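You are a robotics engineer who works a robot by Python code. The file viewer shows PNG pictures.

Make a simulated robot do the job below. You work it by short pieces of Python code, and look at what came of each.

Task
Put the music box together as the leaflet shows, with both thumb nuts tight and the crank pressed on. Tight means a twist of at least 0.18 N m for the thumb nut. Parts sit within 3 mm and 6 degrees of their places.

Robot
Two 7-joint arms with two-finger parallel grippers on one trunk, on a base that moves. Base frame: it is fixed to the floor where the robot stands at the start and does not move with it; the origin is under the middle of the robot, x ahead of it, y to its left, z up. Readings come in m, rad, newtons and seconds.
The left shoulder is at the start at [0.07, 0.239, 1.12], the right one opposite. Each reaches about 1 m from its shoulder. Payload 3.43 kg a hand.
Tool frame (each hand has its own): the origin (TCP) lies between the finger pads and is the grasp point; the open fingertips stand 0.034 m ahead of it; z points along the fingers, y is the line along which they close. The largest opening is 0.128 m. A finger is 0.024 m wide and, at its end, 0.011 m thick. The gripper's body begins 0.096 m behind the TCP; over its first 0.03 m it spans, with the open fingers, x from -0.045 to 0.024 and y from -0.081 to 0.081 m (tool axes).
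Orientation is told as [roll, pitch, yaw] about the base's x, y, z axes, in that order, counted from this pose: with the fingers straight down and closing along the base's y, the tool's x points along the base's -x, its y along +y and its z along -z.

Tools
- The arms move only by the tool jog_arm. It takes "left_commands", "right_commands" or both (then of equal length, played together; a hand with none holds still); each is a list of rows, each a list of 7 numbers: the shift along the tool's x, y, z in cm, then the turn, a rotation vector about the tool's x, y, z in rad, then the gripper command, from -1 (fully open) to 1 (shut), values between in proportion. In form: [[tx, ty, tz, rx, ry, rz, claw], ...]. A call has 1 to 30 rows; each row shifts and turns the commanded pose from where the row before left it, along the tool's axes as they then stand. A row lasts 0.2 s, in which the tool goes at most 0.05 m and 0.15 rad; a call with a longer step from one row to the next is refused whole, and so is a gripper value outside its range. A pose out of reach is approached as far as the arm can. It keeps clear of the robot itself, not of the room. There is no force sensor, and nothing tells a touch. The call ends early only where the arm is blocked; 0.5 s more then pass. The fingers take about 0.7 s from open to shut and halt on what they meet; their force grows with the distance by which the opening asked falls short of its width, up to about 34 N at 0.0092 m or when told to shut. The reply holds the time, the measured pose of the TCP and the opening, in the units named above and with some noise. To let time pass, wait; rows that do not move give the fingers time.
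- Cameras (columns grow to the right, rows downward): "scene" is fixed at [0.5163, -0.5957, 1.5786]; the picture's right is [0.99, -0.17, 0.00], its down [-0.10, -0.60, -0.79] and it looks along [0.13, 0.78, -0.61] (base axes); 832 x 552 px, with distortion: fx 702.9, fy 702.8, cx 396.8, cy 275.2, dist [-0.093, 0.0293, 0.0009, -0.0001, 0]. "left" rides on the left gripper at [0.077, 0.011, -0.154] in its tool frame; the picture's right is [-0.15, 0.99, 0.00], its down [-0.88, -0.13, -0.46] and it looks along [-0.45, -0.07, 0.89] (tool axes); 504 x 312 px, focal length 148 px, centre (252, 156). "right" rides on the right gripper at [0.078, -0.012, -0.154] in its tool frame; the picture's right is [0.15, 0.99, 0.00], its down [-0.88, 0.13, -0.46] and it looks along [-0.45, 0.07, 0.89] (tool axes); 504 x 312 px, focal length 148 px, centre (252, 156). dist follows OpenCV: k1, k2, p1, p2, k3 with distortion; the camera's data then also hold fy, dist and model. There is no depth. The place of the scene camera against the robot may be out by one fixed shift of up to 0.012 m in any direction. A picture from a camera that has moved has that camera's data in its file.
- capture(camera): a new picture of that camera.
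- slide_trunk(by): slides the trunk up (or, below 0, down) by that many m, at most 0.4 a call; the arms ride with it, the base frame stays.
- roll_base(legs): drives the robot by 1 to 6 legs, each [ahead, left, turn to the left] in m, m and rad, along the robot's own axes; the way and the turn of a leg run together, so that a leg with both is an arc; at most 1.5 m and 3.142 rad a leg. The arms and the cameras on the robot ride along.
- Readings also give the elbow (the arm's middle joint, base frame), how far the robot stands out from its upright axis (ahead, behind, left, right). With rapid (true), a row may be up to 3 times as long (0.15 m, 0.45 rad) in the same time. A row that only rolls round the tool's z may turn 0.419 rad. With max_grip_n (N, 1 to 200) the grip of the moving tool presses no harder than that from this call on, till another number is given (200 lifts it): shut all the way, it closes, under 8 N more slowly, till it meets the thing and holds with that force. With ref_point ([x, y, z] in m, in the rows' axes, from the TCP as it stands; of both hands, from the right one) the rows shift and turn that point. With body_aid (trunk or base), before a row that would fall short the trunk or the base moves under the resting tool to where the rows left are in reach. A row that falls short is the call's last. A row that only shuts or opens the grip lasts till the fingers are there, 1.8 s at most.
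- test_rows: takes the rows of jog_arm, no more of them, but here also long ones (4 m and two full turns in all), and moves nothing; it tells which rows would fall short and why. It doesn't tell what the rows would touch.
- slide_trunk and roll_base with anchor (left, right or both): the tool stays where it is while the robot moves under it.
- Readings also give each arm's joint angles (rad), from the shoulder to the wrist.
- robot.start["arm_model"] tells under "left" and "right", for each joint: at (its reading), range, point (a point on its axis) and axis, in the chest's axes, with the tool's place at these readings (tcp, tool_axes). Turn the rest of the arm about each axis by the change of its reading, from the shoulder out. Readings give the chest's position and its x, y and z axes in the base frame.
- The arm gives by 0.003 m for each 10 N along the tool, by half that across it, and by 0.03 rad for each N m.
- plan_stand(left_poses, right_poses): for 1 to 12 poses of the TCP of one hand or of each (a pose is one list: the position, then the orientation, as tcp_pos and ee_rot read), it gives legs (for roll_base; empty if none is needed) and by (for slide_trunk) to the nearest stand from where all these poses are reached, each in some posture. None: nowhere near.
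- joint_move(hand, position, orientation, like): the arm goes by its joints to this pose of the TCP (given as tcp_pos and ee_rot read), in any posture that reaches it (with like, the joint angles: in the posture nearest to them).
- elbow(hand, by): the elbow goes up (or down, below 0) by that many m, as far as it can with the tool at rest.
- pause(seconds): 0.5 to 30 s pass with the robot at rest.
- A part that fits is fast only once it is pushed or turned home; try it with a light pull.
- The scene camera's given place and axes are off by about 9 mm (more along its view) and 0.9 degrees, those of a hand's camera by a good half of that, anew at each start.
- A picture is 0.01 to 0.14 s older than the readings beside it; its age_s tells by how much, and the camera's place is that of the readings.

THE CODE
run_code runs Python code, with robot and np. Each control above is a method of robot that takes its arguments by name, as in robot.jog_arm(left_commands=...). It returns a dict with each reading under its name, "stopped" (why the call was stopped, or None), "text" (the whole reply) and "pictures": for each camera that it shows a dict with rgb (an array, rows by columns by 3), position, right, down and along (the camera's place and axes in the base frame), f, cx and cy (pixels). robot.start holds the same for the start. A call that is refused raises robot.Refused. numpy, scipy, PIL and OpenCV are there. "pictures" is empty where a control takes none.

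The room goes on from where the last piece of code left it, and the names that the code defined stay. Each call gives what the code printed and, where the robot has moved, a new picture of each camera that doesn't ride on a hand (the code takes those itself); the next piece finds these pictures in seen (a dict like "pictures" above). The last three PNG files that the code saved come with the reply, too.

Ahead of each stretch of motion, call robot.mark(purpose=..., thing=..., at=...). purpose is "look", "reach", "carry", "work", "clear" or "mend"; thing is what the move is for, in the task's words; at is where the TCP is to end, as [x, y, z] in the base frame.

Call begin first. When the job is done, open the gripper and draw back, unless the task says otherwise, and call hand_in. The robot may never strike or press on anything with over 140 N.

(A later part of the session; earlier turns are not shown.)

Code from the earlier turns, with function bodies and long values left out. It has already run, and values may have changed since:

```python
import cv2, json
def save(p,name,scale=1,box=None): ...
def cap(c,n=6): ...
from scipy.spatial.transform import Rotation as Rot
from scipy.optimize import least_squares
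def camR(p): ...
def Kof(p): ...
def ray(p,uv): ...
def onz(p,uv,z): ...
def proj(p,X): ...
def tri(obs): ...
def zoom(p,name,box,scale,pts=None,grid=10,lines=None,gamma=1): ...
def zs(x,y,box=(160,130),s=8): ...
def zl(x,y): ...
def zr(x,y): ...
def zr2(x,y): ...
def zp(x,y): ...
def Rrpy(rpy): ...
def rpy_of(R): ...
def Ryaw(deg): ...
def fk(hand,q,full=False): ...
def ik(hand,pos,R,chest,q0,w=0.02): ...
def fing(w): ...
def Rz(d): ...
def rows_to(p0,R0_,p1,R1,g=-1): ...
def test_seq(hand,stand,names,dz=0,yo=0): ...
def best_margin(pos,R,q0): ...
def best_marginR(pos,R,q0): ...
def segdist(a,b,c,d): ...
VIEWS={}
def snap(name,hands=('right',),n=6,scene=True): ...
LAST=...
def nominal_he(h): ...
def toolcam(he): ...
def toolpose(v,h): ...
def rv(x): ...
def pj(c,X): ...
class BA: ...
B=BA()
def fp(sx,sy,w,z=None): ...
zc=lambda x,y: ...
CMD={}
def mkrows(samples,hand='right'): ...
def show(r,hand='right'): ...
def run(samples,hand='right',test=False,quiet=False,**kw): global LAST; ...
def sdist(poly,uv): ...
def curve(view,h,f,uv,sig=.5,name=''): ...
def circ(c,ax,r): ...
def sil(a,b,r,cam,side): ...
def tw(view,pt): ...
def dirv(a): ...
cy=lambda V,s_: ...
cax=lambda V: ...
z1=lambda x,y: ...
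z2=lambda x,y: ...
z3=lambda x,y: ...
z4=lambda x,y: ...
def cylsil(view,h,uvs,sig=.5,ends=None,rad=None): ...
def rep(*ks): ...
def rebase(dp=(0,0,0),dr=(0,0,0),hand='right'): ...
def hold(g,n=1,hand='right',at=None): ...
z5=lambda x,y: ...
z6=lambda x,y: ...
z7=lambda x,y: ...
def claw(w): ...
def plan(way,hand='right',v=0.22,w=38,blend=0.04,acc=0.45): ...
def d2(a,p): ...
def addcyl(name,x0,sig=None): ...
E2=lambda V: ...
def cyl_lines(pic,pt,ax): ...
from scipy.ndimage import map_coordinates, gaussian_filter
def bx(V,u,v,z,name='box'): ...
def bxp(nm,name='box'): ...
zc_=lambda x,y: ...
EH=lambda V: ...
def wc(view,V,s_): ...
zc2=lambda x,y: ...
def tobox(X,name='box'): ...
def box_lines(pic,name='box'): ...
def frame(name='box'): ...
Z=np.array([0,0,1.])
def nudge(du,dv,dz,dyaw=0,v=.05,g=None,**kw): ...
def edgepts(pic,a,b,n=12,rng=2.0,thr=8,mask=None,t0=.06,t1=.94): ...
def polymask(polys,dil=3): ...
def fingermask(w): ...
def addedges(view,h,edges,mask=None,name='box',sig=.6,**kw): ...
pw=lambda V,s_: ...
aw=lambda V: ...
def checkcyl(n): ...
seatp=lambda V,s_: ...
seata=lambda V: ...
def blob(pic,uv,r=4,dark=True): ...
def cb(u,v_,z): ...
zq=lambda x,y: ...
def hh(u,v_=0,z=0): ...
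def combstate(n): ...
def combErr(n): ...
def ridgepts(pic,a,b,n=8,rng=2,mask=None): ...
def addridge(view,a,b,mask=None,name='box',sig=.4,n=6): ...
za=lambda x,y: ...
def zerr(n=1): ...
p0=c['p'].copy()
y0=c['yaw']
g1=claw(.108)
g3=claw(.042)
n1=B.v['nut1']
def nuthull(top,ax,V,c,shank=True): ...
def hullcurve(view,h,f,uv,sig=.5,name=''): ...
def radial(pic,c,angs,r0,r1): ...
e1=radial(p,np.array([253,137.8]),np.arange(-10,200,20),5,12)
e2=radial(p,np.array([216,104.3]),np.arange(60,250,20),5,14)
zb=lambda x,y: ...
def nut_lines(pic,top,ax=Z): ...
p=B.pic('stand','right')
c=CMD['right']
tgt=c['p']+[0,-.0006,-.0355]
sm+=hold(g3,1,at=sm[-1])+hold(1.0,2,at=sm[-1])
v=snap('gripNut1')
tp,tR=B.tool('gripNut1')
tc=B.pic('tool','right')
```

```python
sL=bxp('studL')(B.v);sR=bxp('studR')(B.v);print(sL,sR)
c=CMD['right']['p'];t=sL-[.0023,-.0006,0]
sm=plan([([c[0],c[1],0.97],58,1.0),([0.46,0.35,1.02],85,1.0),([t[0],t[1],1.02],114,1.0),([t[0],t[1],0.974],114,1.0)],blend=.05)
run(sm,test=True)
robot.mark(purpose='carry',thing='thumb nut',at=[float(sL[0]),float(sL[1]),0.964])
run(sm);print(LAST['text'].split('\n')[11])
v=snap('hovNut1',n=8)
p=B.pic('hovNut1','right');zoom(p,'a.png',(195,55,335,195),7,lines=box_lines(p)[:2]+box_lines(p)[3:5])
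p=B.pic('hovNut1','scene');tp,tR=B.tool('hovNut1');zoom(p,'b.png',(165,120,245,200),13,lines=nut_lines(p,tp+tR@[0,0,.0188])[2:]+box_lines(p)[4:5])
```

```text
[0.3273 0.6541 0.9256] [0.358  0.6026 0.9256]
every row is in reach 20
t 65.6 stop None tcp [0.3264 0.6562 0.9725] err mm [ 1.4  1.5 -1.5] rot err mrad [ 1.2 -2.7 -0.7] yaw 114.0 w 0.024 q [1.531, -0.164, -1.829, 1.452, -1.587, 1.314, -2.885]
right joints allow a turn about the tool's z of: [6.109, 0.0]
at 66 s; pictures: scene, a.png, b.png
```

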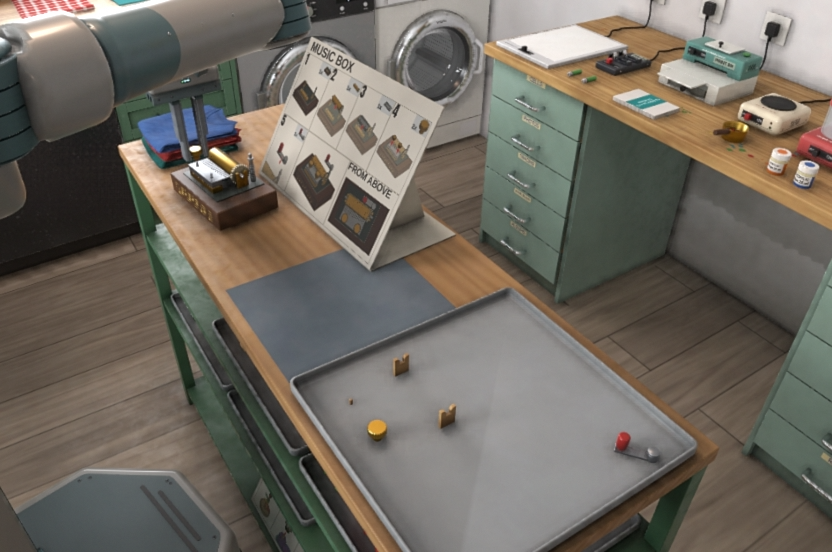

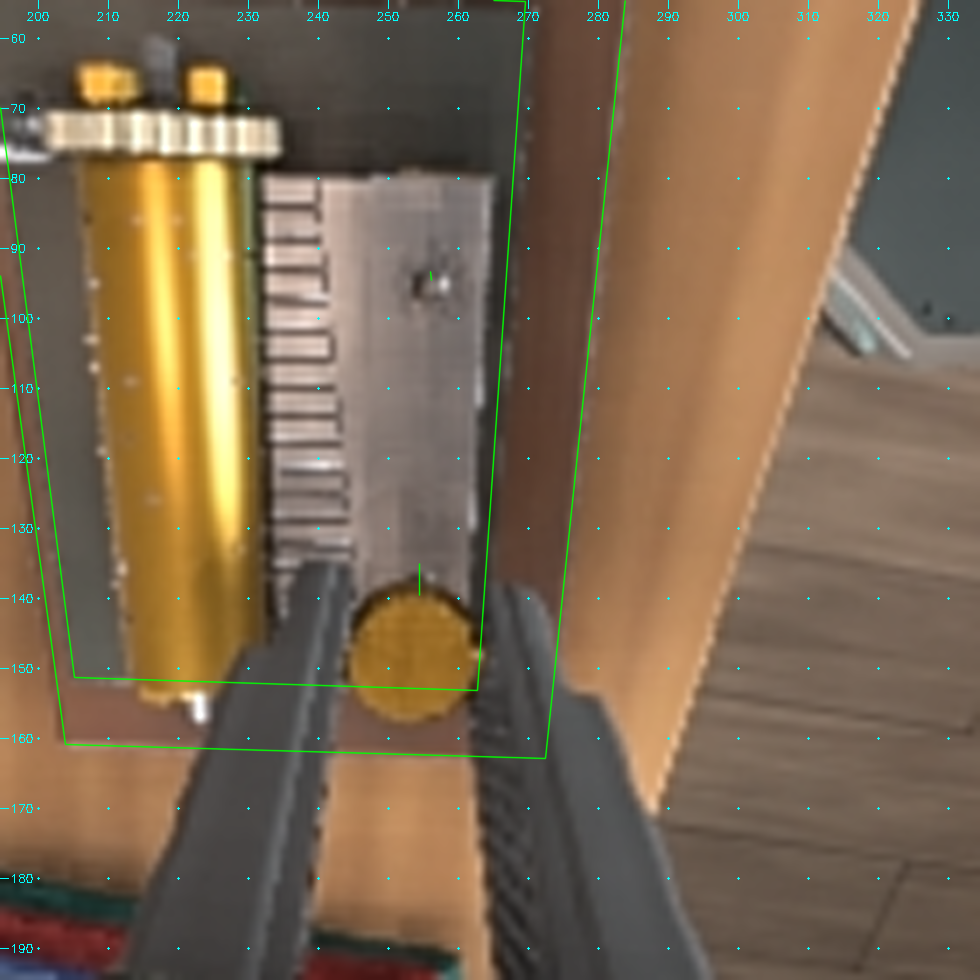

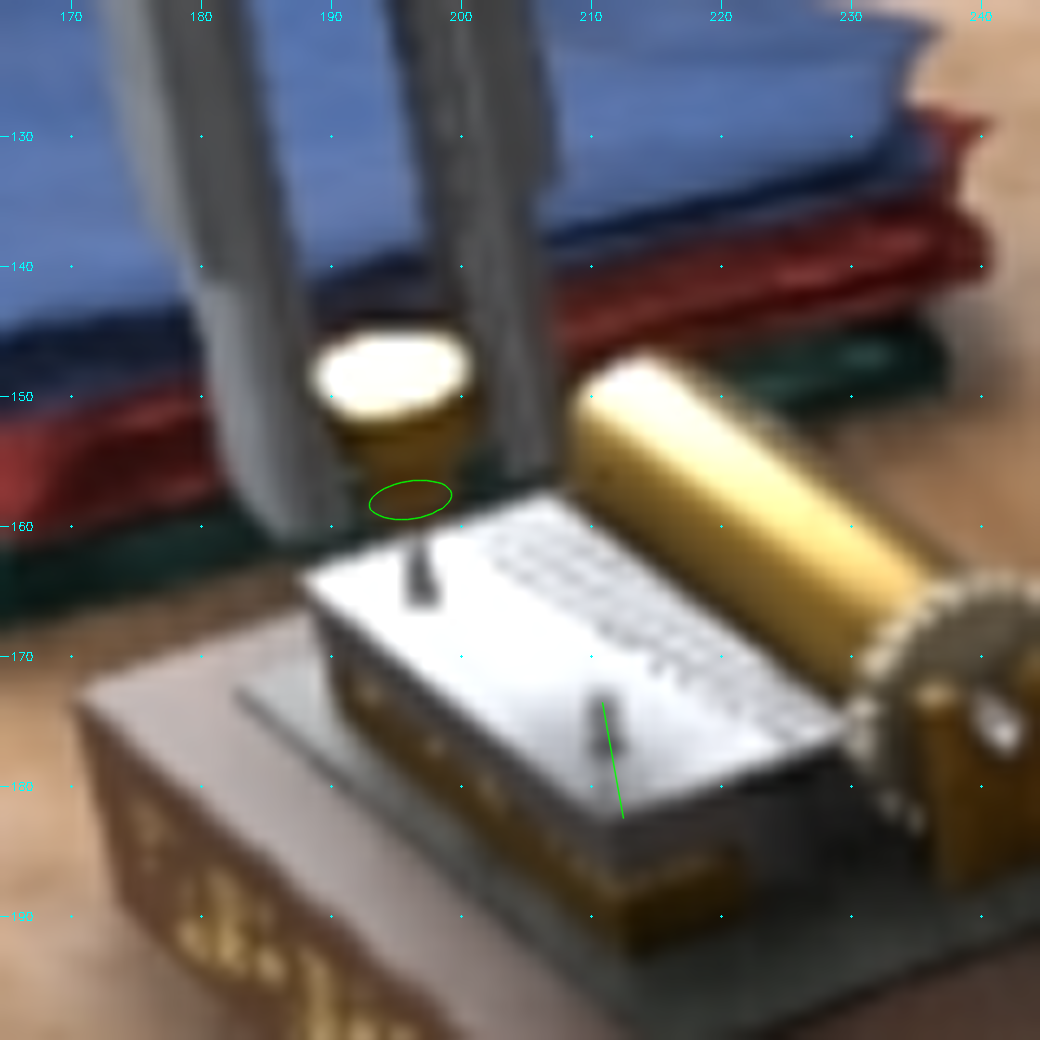

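```python
B.var('combB',[0,0,.0255,0],[.0005,.0005,.001,.01])
_bxp=bxp
def bxp(nm,name='box'):
    if nm.startswith('c_'):
        def f(V):
            k=V['combd'];b=V['combB'];u=(1 if nm[3]=='L' else -1)*k[0];v_=k[1] if nm[2]=='F' else k[2]
            return bx(V,u+b[0]+b[3]*v_,V['stud'][1]+v_+b[1]-b[3]*u,b[2],name)
        f.__name__=nm;return f
    return _bxp(nm,name)
def addnut(nm,gv,src):
    B.var(nm,[0,0,.019],[.002,.0005,.003]);B.tool(gv)
    B.fn('nutz',lambda V:(tw(gv,nm)(V)-V[src])/[.0008,.0008,.0003])
addnut('nutH1','gripNut1','nut1')
v=VIEWS['hovNut1']
e1=radial(v['right'],np.array([253.2,148.5]),np.arange(40,141,12.5),5,12)
hullcurve('tool','right',lambda V,c:nuthull(V['nutH1'],-Z,V,c),e1,.5,'nutH1')
za=lambda x,y:zs(x,y,(195,55),7);zb=lambda x,y:zs(x,y,(165,120),13)
hullcurve('tool','right',lambda V,c:nuthull(V['nutH1'],-Z,V,c),[za(412,578),za(380,587)],.5,'nutH1')
B.obs('hovNut1','scene',tw('hovNut1','nutH1'),zb(392,375),.35)
mkN=polymask(fingermask(.025)+[proj(tc,circ(np.array([0,0,.022]),Z,.014))],2)
E4=[('box_FR','box_FL'),('box_FL','box_BL'),('box_BL','box_BR'),('box_BR','box_FR'),('pl_FL','pl_BL'),('pl_BL','pl_BR'),('pl_BR','pl_FR'),('c_FR','c_FL'),('c_FR','c_BR')]
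ep=addedges('hovNut1','right',E4,mkN)
for k,uv in dict(studR=za(431,285),fRf=za(208,86),fRb=za(102,83)).items():B.obs('hovNut1','right',bxp(k),uv,.5)
for k,uv in dict(c_FL=zb(297,578),c_BL=zb(548,492),c_BR=zb(856,724),c_FR=zb(616,817)).items():B.obs('start','scene',bxp(k),uv,.6)
ep2=addedges('combDone','right',[('box_FL','box_BL'),('box_BR','box_FR'),('pl_FL','pl_BL'),('pl_BR','pl_FR'),('c_FR','c_BR'),('c_FL','c_BL')],polymask(fingermask(.108),2))
zc3=lambda x,y:zs(x,y,(175,90),8)
for k,uv in dict(studR=zc3(470,358),studL=zc3(781,404),box_FR=zc3(108,72),box_FL=zc3(1073,229),shaft=zc3(296,740),fRf=zc3(299,514),fRb=zc3(298,578)).items():B.obs('combDone','right',bxp(k),uv,.5)
B.solve(show=3.2);rep('he_right','box','stud','combB','nutH1','shaftp')
def nutErr(n,nm,st):
    e=(tobox(tw(n,lambda V:V[nm]+[0,0,V['nuts'][1]])(B.v))-tobox(bxp(st)(B.v)))*1000;print('nut bottom - stud top (u,v,z) mm',e.round(2),'meas-cmd',B.tool(n)[0]-CMD['right']['p']);return e
e=nutErr('hovNut1','nutH1','studL')
def comb_lines(p): return [proj(p,[bxp(k)(B.v) for k in('c_FR','c_FL','c_BL','c_BR','c_FR')])]
p=B.pic('hovNut1','right');zoom(p,'a.png',(175,20,300,175),7,lines=box_lines(p)[:2]+box_lines(p)[3:5]+comb_lines(p)+nut_lines(tc,B.v['nutH1'],-Z)[:2],pts=ep,grid=0)
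```

```text
rms 0.63 n 1244 272 it 2
he_right [ 0.0005 -0.0004  0.0013  0.0046  0.0073  0.0057] [0.4 0.3 0.8 1.5 1.1 1.1]
box [0.3833 0.6528 0.8929 2.1089] [0.3 0.3 0.9 1.5]
stud [ 0.03   -0.0476  0.0326] [0.1 0.3 0.7]
combB [ 0.0003 -0.0002  0.0251  0.0083] [0.3 0.4 0.6 6.7]
nutH1 [0.0005 0.     0.0185] [0.4 0.3 0.9]
shaftp [-0.0532  0.0263  0.0578] [0.4 0.5 0.9]
nut bottom - stud top (u,v,z) mm [0.64 1.47 8.03] meas-cmd [ 0.0028  0.0012 -0.0013]
at 66 s; pictures: a.png
```

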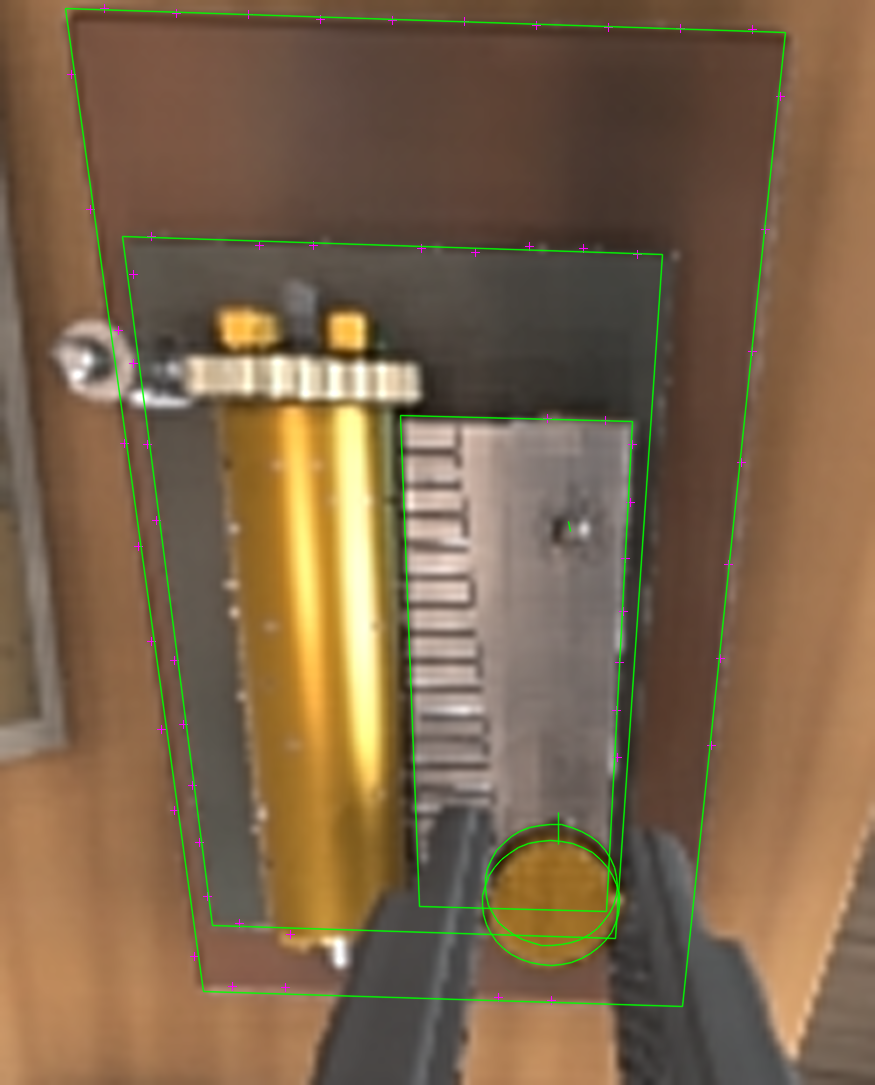

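```python
import time
nudge(-e[0],-e[1],-6.5,v=.03)
def checknut(n,nm,st,edges=E4,name='box'):
    v=snap(n,n=8);ep=addedges(n,'right',edges,mkN,name=name);t0=time.time();B.solve(show=4);e=nutErr(n,nm,st)
    p=B.pic(n,'right');zoom(p,'a.png',(175,20,300,175),7,lines=box_lines(p)[:1]+box_lines(p)[3:5]+comb_lines(p)+nut_lines(tc,B.v[nm],-Z)[:1],pts=ep,grid=0)
    p=B.pic(n,'scene');zoom(p,'b.png',(165,120,245,200),13,lines=nut_lines(p,tw(n,nm)(B.v))[::2])
    return e
e=checknut('hovNut1b','nutH1','studL')
```

```text
t 66.3 stop None tcp [0.3258 0.6543 0.9675] err mm [1.8 0.9 0. ] rot err mrad [-0.6 -3.6 -0.7] yaw 114.0 w 0.024 q [1.522, -0.166, -1.836, 1.452, -1.595, 1.309, -2.883]
rms 0.65 n 1312 278 it 3
nut bottom - stud top (u,v,z) mm [-0.19 -0.09  1.77] meas-cmd [ 0.0027  0.0011 -0.001 ]
at 66 s; pictures: scene, a.png, b.png
```

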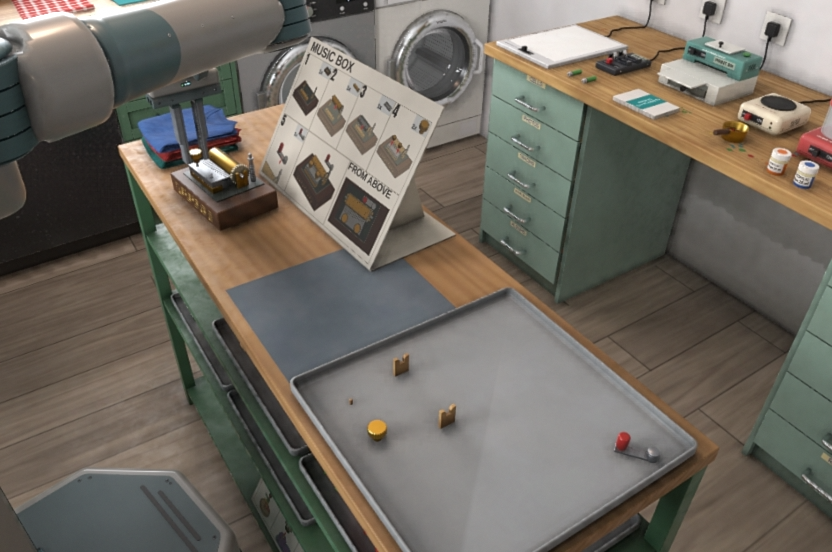

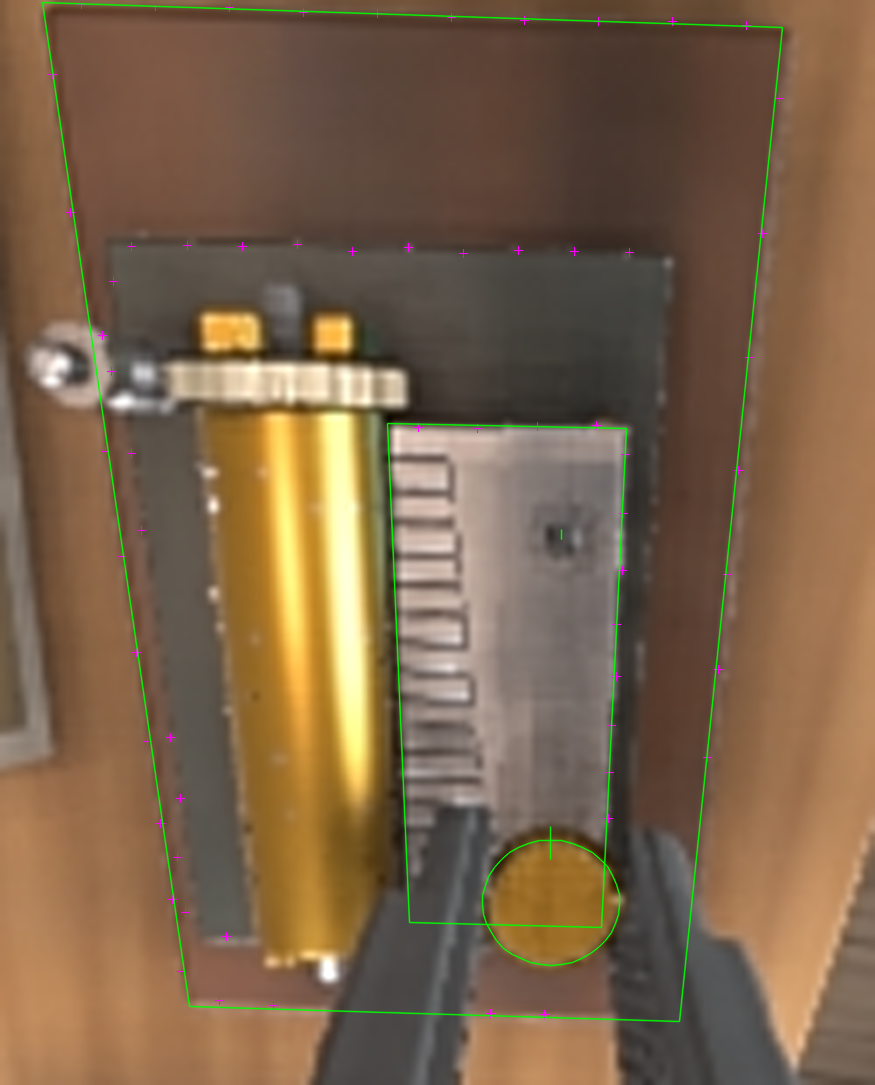

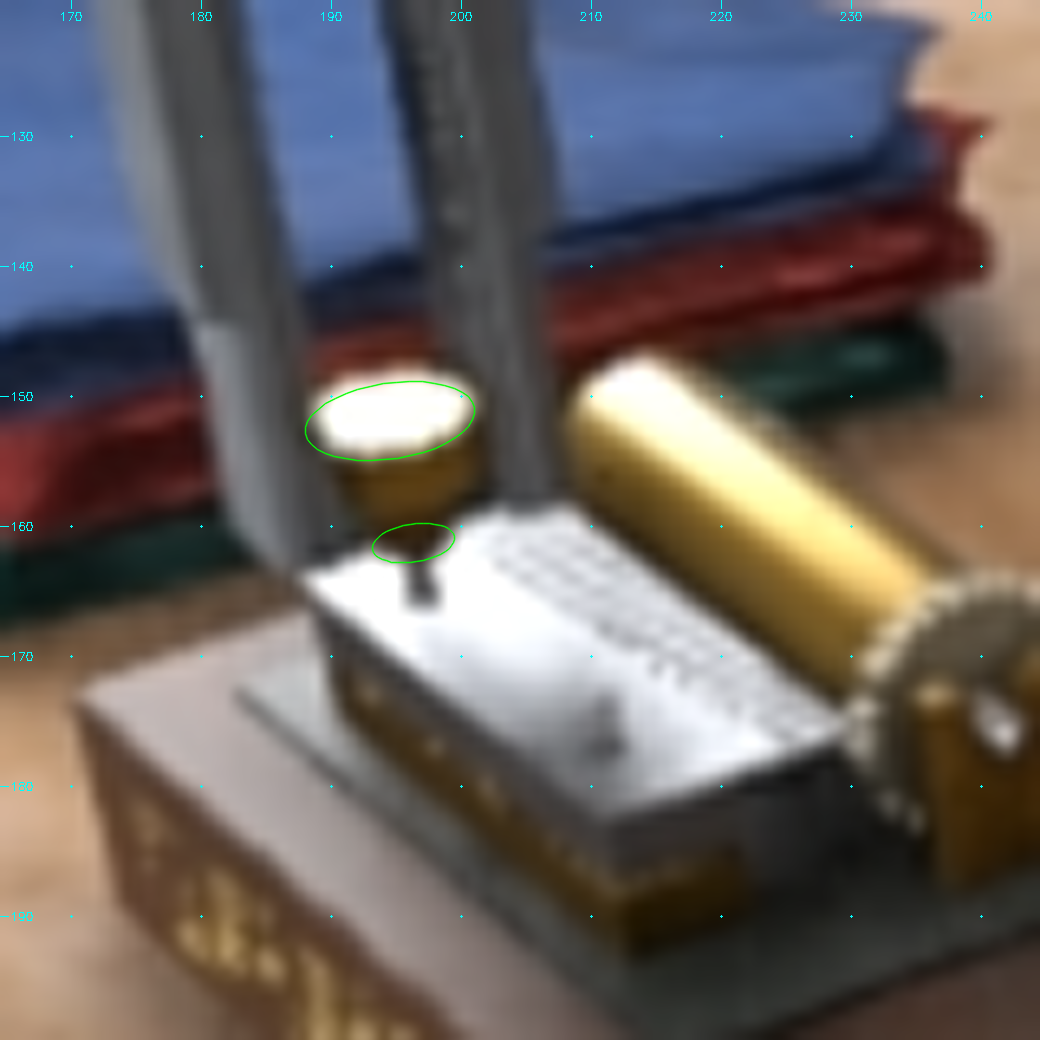

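```python
nudge(0.1,0,-6.5,v=.015)
e=checknut('onNut1','nutH1','studL');print(zerr())
```

```text
t 67.3 stop None tcp [0.3266 0.6538 0.9601] err mm [ 2.6  0.3 -0.9] rot err mrad [ 1.6 -3.7 -0.7] yaw 114.0 w 0.024 q [1.513, -0.166, -1.843, 1.45, -1.604, 1.302, -2.88]
rms 0.66 n 1380 284 it 2
nut bottom - stud top (u,v,z) mm [-0.86 -0.5  -4.74] meas-cmd [ 0.0027  0.0002 -0.001 ]
[ 2.3722  0.5901 -0.7354]
at 67 s; pictures: scene, a.png, b.png
```

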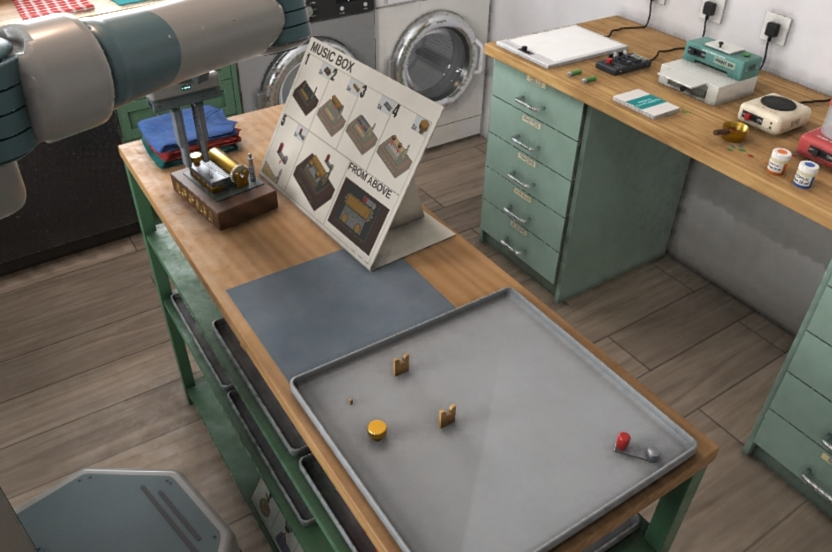

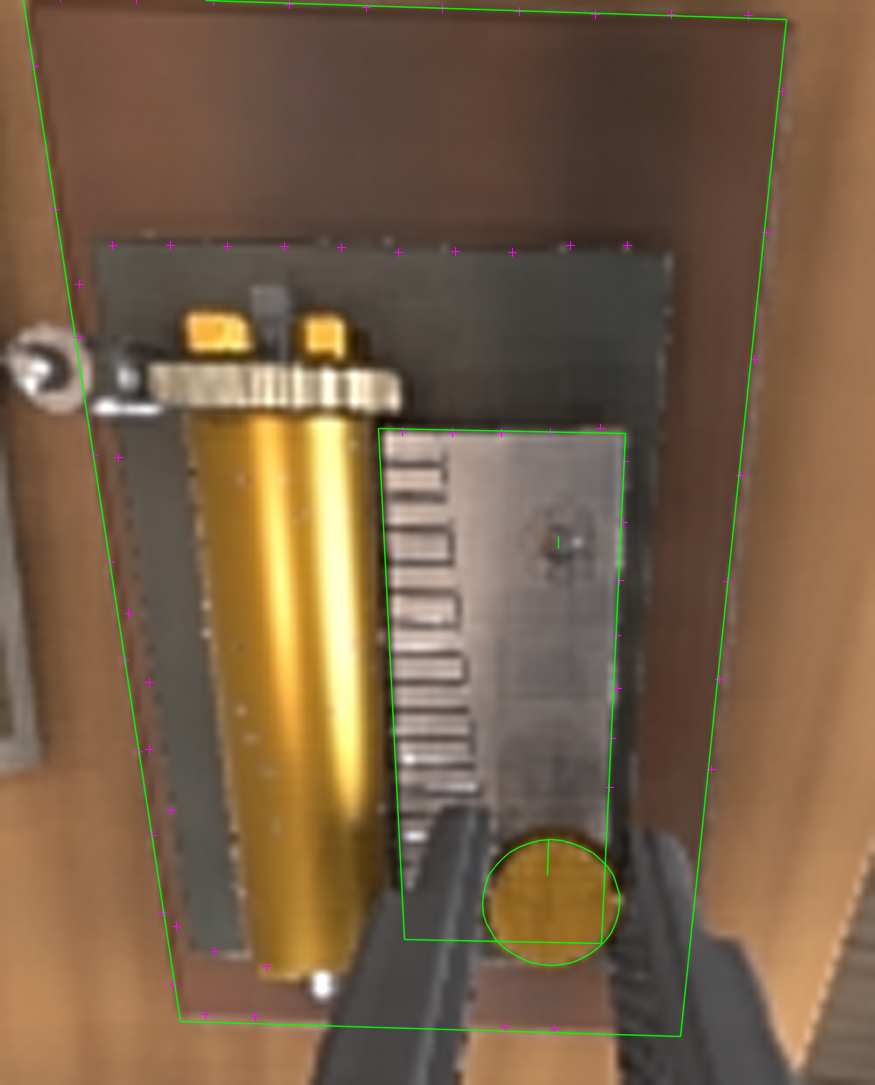

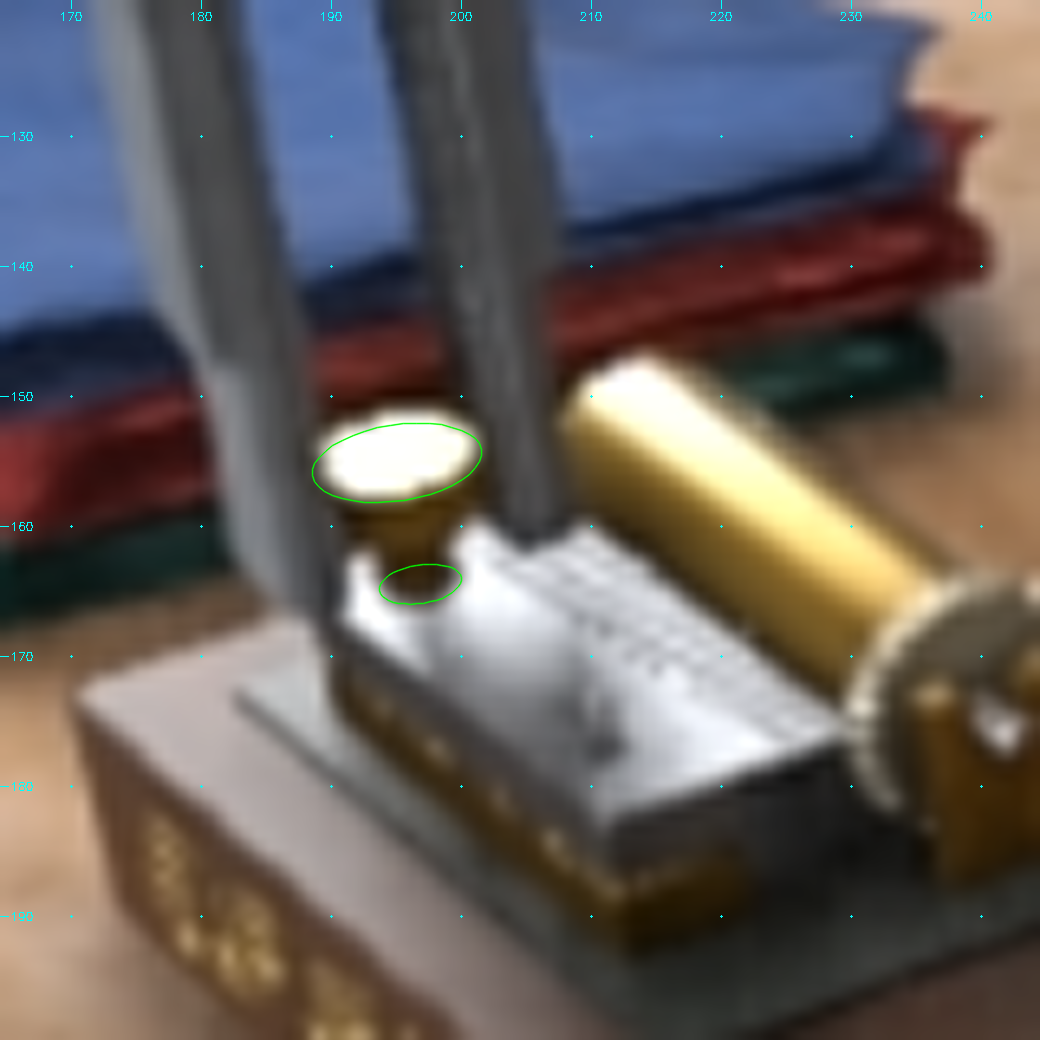

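```python
nudge(0.5,0.3,-3.5,v=.015)
e=checknut('onNut1b','nutH1','studL');print(zerr())
```

```text
t 67.7 stop None tcp [0.3266 0.6538 0.9601] err mm [ 2.6 -0.3  2.6] rot err mrad [-0.2 -4.5 -0.7] yaw 114.0 w 0.024 q [1.513, -0.168, -1.843, 1.447, -1.602, 1.304, -2.883]
rms 0.68 n 1449 290 it 2
nut bottom - stud top (u,v,z) mm [-0.79 -0.48 -4.79] meas-cmd [ 0.0026 -0.0003  0.0025]
[ 2.3835 -0.084   2.6872]
at 68 s; pictures: scene, a.png, b.png
```

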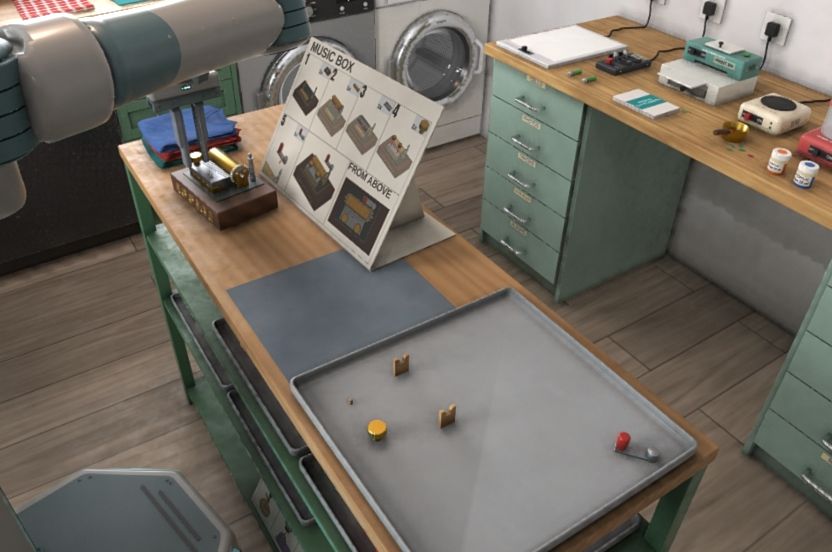

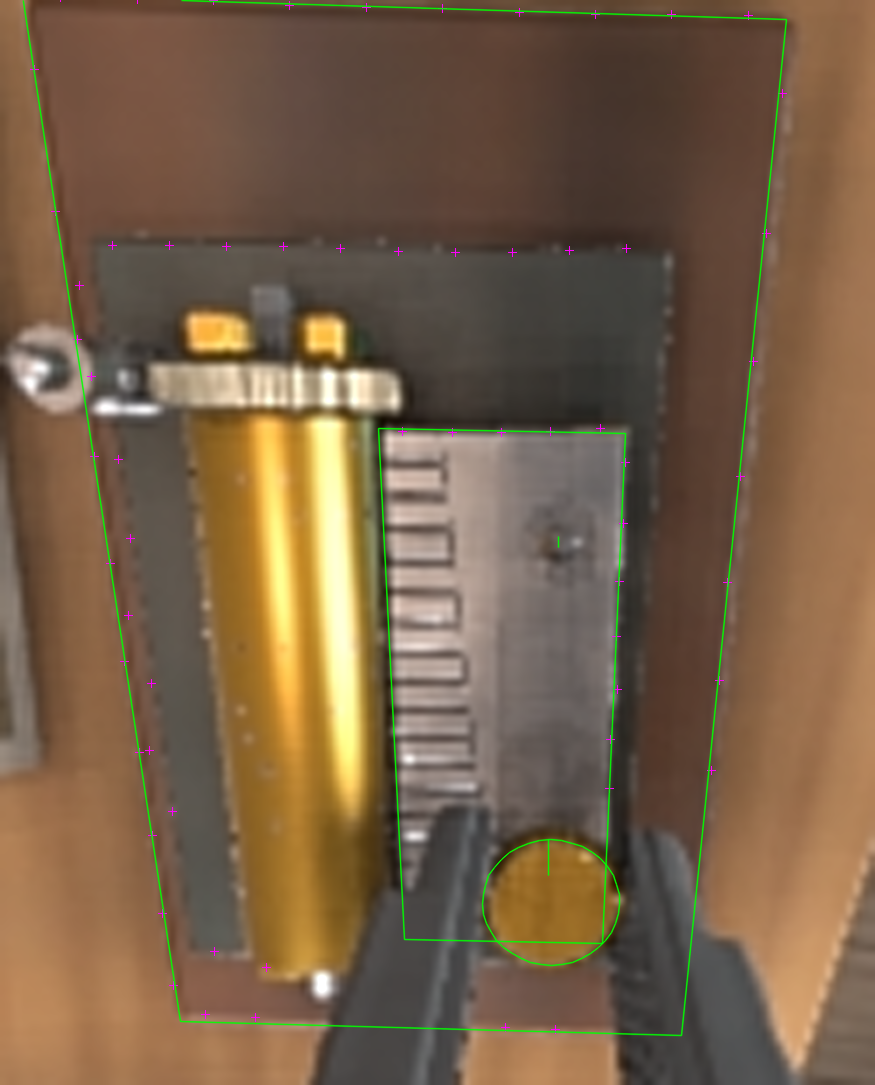

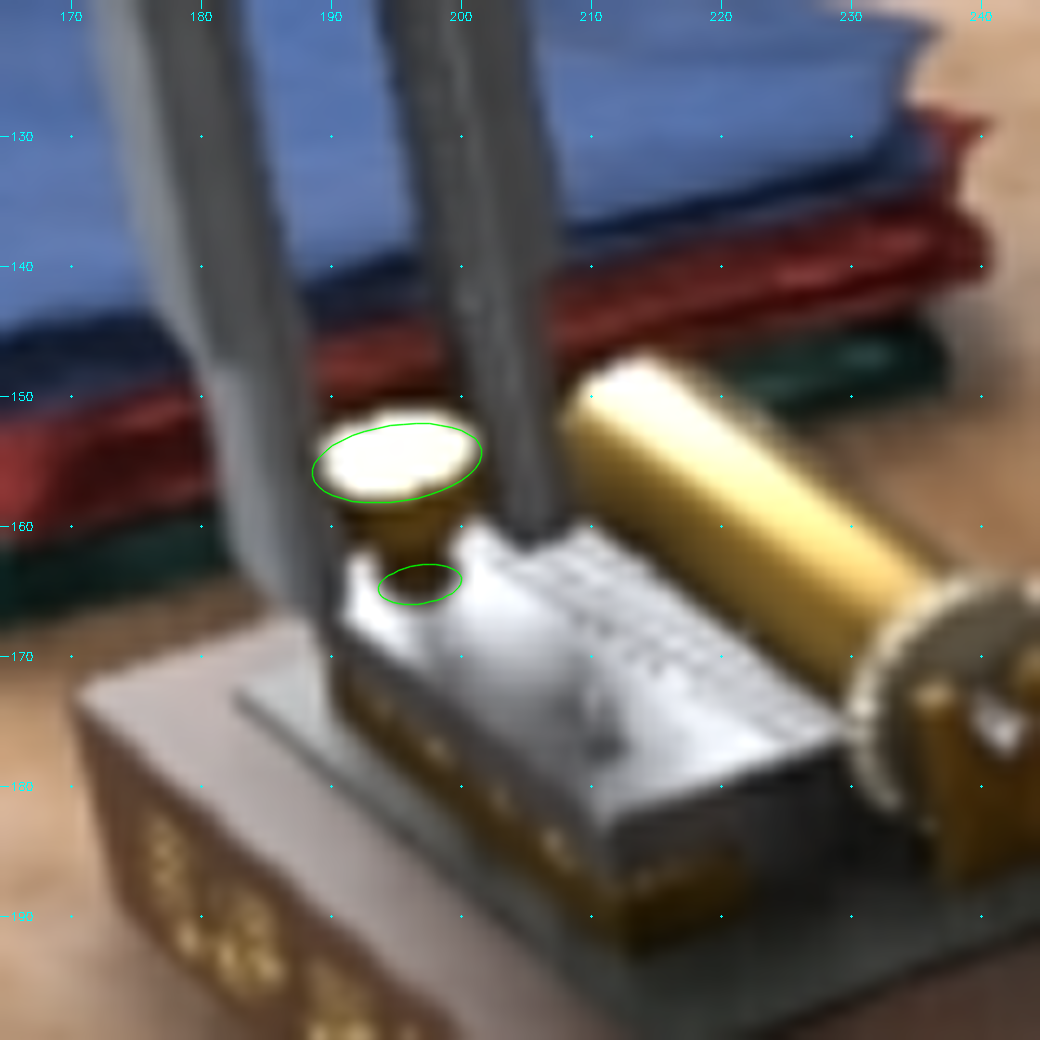

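```python
def rollrows(deg,step=19):
    c=CMD['right'];n=max(1,int(np.ceil(abs(deg)/step)))
    if n>=4:
        w=np.r_[.5,np.ones(n-1),.5];f=np.cumsum(w)/w.sum()
    else:f=np.arange(1,n+1)/n
    return [np.r_[c['p'],c['yaw']+deg*x,c['g']] for x in f]
_rows_to=rows_to
def rows_to(p0,R0_,p1,R1,g=-1):
    r=_rows_to(p0,R0_,p1,R1,g);return [0.0 if abs(x)<1e-9 else x for x in r[:6]]+[r[6]]
REF=VIEWS['onNut1b']['scene']
def boxshift(pic,ref=None):
    ref=ref or REF;out=[]
    for x0,y0,x1,y1 in[(205,203,240,234),(262,183,284,212),(166,168,186,200)]:
        a=cv2.cvtColor(ref['rgb'],cv2.COLOR_RGB2GRAY).astype(np.float32);b=cv2.cvtColor(pic['rgb'],cv2.COLOR_RGB2GRAY).astype(np.float32)
        M=np.float32([[1,0,x0],[0,1,y0]])
        try:
            cc,M=cv2.findTransformECC(a[y0:y1,x0:x1],b,M,cv2.MOTION_TRANSLATION,(3,50,1e-5),None,1);out.append((round(float(M[0,2]-x0),2),round(float(M[1,2]-y0),2)))
        except Exception as ex:out.append(None)
    return out
BOXN='box'
EQ=[('box_FR','box_FL'),('box_FL','box_BL'),('box_BL','box_BR'),('box_BR','box_FR'),('pl_FL','pl_BL'),('pl_BR','pl_FR'),('c_FR','c_FL'),('c_FR','c_BR'),('c_FL','c_BL')]
def quick(n,mask=None,draw=None,nn=5):
    v=snap(n,n=nn);p0,R0_=toolpose(v,'right');t,Rc=B.he('right');mask=mkN if mask is None else mask
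    def pic(x):
        R=rv(x[3:])@R0_;p=p0+x[:3];C=Rc@R.T;return dict(position=p+R@t,right=C[0],down=C[1],along=C[2],f=147.9,cx=252.,cy=156.,rgb=v['right']['rgb'])
    x=np.zeros(6)
    for it in range(2):
        pc=pic(x);obs=[]
        for a,b in EQ:
            A,Bb=bxp(a,BOXN)(B.v),bxp(b,BOXN)(B.v);e=edgepts(pc,A,Bb,n=12,mask=mask,t0=.05,t1=.95)
            if len(e):obs.append((A,Bb,e))
        def f(x):
            pc=pic(x);return np.concatenate([sdist(proj(pc,[A+(A-Bb),Bb+(Bb-A)*.3]) if False else proj(pc,[A,Bb]),e)/.6 for A,Bb,e in obs]+[x/([.0007]*3+[.0012]*3)])
        x=least_squares(f,x,loss='soft_l1',x_scale=1e-3).x
    p=p0+x[:3];R=rv(x[3:])@R0_;c=CMD['right']
    yerr=Rot.from_matrix(R0_@c['R'].T).as_rotvec()[2]*1000
    print(n,'yaw %.0f'%c['yaw'],'tcp in box',(tobox(p,BOXN)*1000).round(2),'read z %.2f'%((p0[2]-B.v[BOXN][2])*1000),'meas-cmd',((p-c['p'])*1000).round(1),'lag mrad %.1f'%yerr,'w',LAST['right_grip_width'],'q7',LAST['right_joint angles'][6],'box px',boxshift(v['scene']))
    if draw:
        pc=pic(x);zoom(pc,draw,(165,40,345,200),6,lines=box_lines(pc,BOXN)[:1]+comb_lines(pc),grid=0)
    return p,R,yerr
quick('onNut1c')
robot.mark(purpose='work',thing='thumb nut',at=[float(sL[0]),float(sL[1]),0.957])
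run(rollrows(-120))
quick('t1',draw='a.png')
zoom(VIEWS['t1']['scene'],'b.png',(165,120,245,200),13)
```

```text
onNut1c yaw 114 tcp in box [ 29.78 -48.02  66.69] read z 66.84 meas-cmd [ 2.7 -0.2  2.5] lag mrad -0.2 w 0.024 q7 -2.883 box px [(-0.02, 0.01), (0.01, -0.01), (0.0, 0.0)]
t 69.8 stop None tcp [0.3271 0.6536 0.9597] err mm [ 3.1 -0.5  2.2] rot err mrad [-5.6 -5.5  2.7] yaw -6.0 w 0.024 q [1.504, -0.168, -1.829, 1.436, -1.604, 1.325, -0.801]
t1 yaw -6 tcp in box [ 29.85 -46.28  67.03] read z 66.53 meas-cmd [4.2 0.7 2.9] lag mrad 3.4 w 0.024 q7 -0.801 box px [(-0.01, 0.0), (-0.01, -0.03), (0.02, 0.0)]
at 70 s; pictures: scene, a.png, b.png
```

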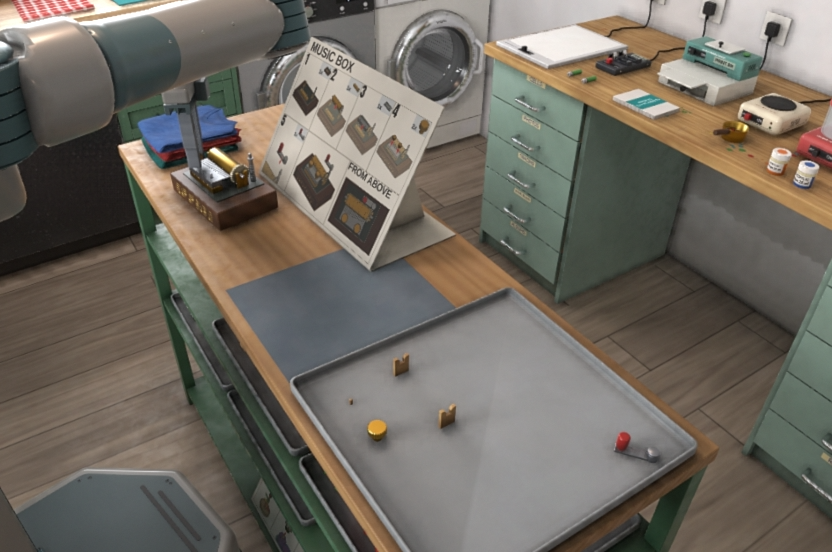

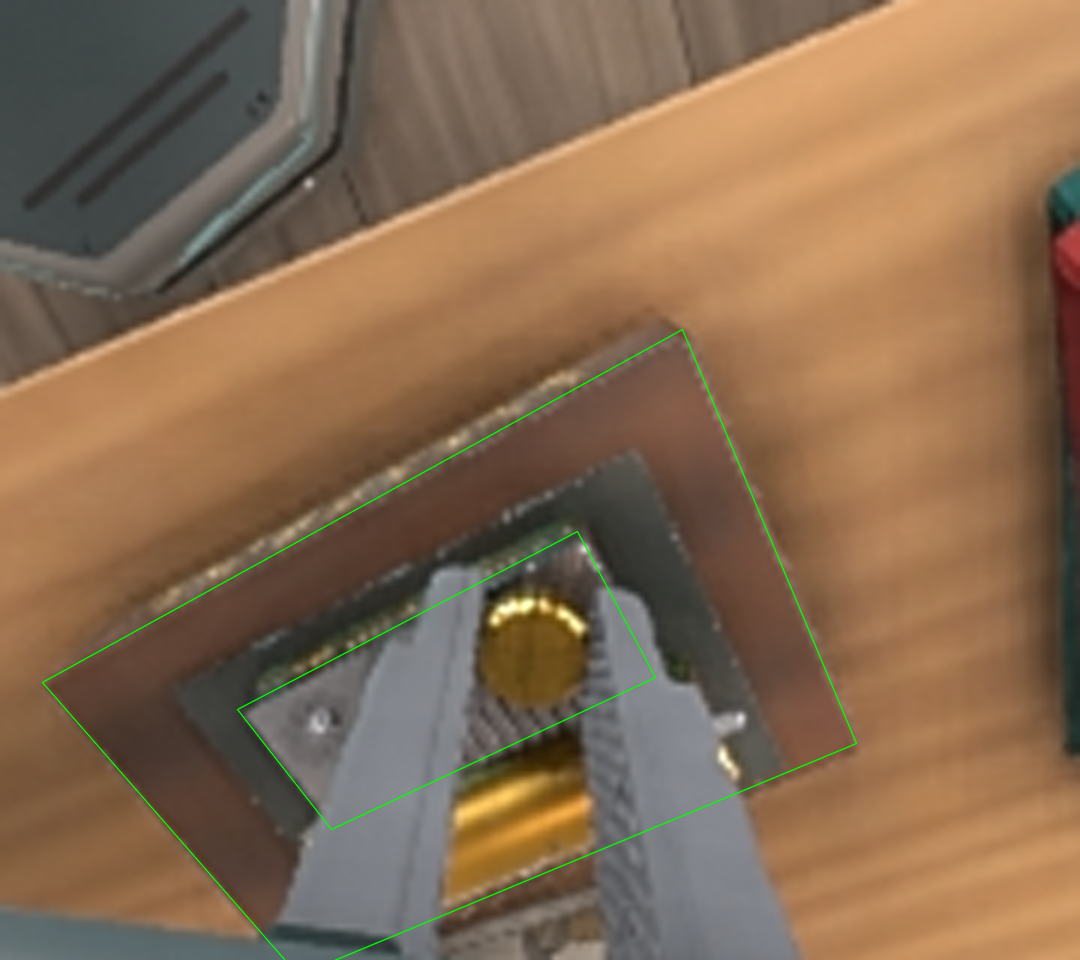

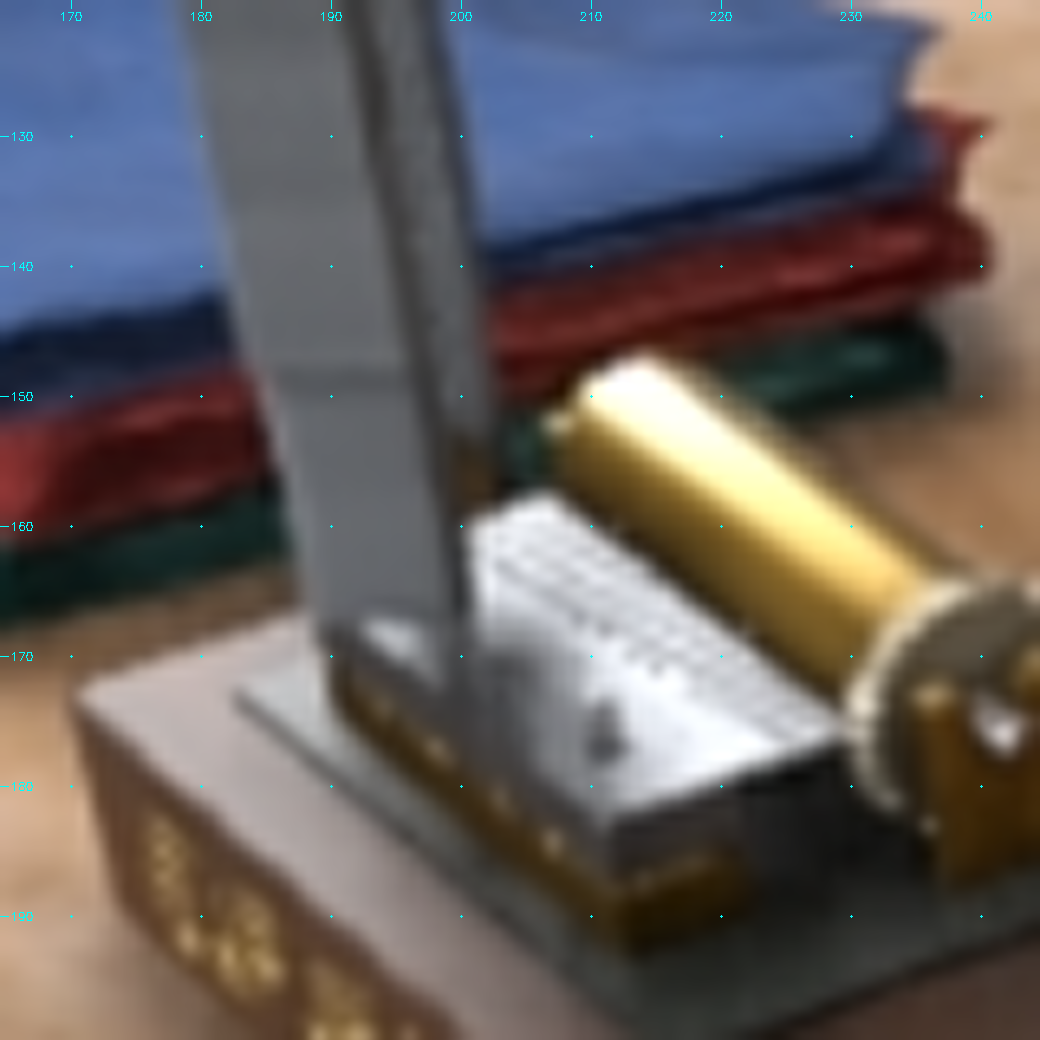

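```python
for i in range(2):
    run(rollrows(-105),quiet=True)
    p_,R_,lag=quick('t1_%d'%i,draw='a.png' if i else None)
    if lag>8:break
zoom(VIEWS['t1_%d'%i]['scene'],'b.png',(165,120,245,200),13)
```

```text
t1_0 yaw -111 tcp in box [ 29.49 -48.09  65.42] read z 66.67 meas-cmd [ 2.8 -0.5  1.3] lag mrad -1.8 w 0.0239 q7 1.031 box px [(0.0, -0.06), (-0.02, -0.02), (-0.01, -0.02)]
t1_1 yaw -216 tcp in box [ 30.02 -47.45  66.5 ] read z 66.31 meas-cmd [3.1 0.3 2.4] lag mrad -0.0 w 0.0239 q7 2.861 box px [(0.0, -0.04), (-0.02, -0.02), (0.01, 0.02)]
at 73 s; pictures: scene, a.png, b.png
```

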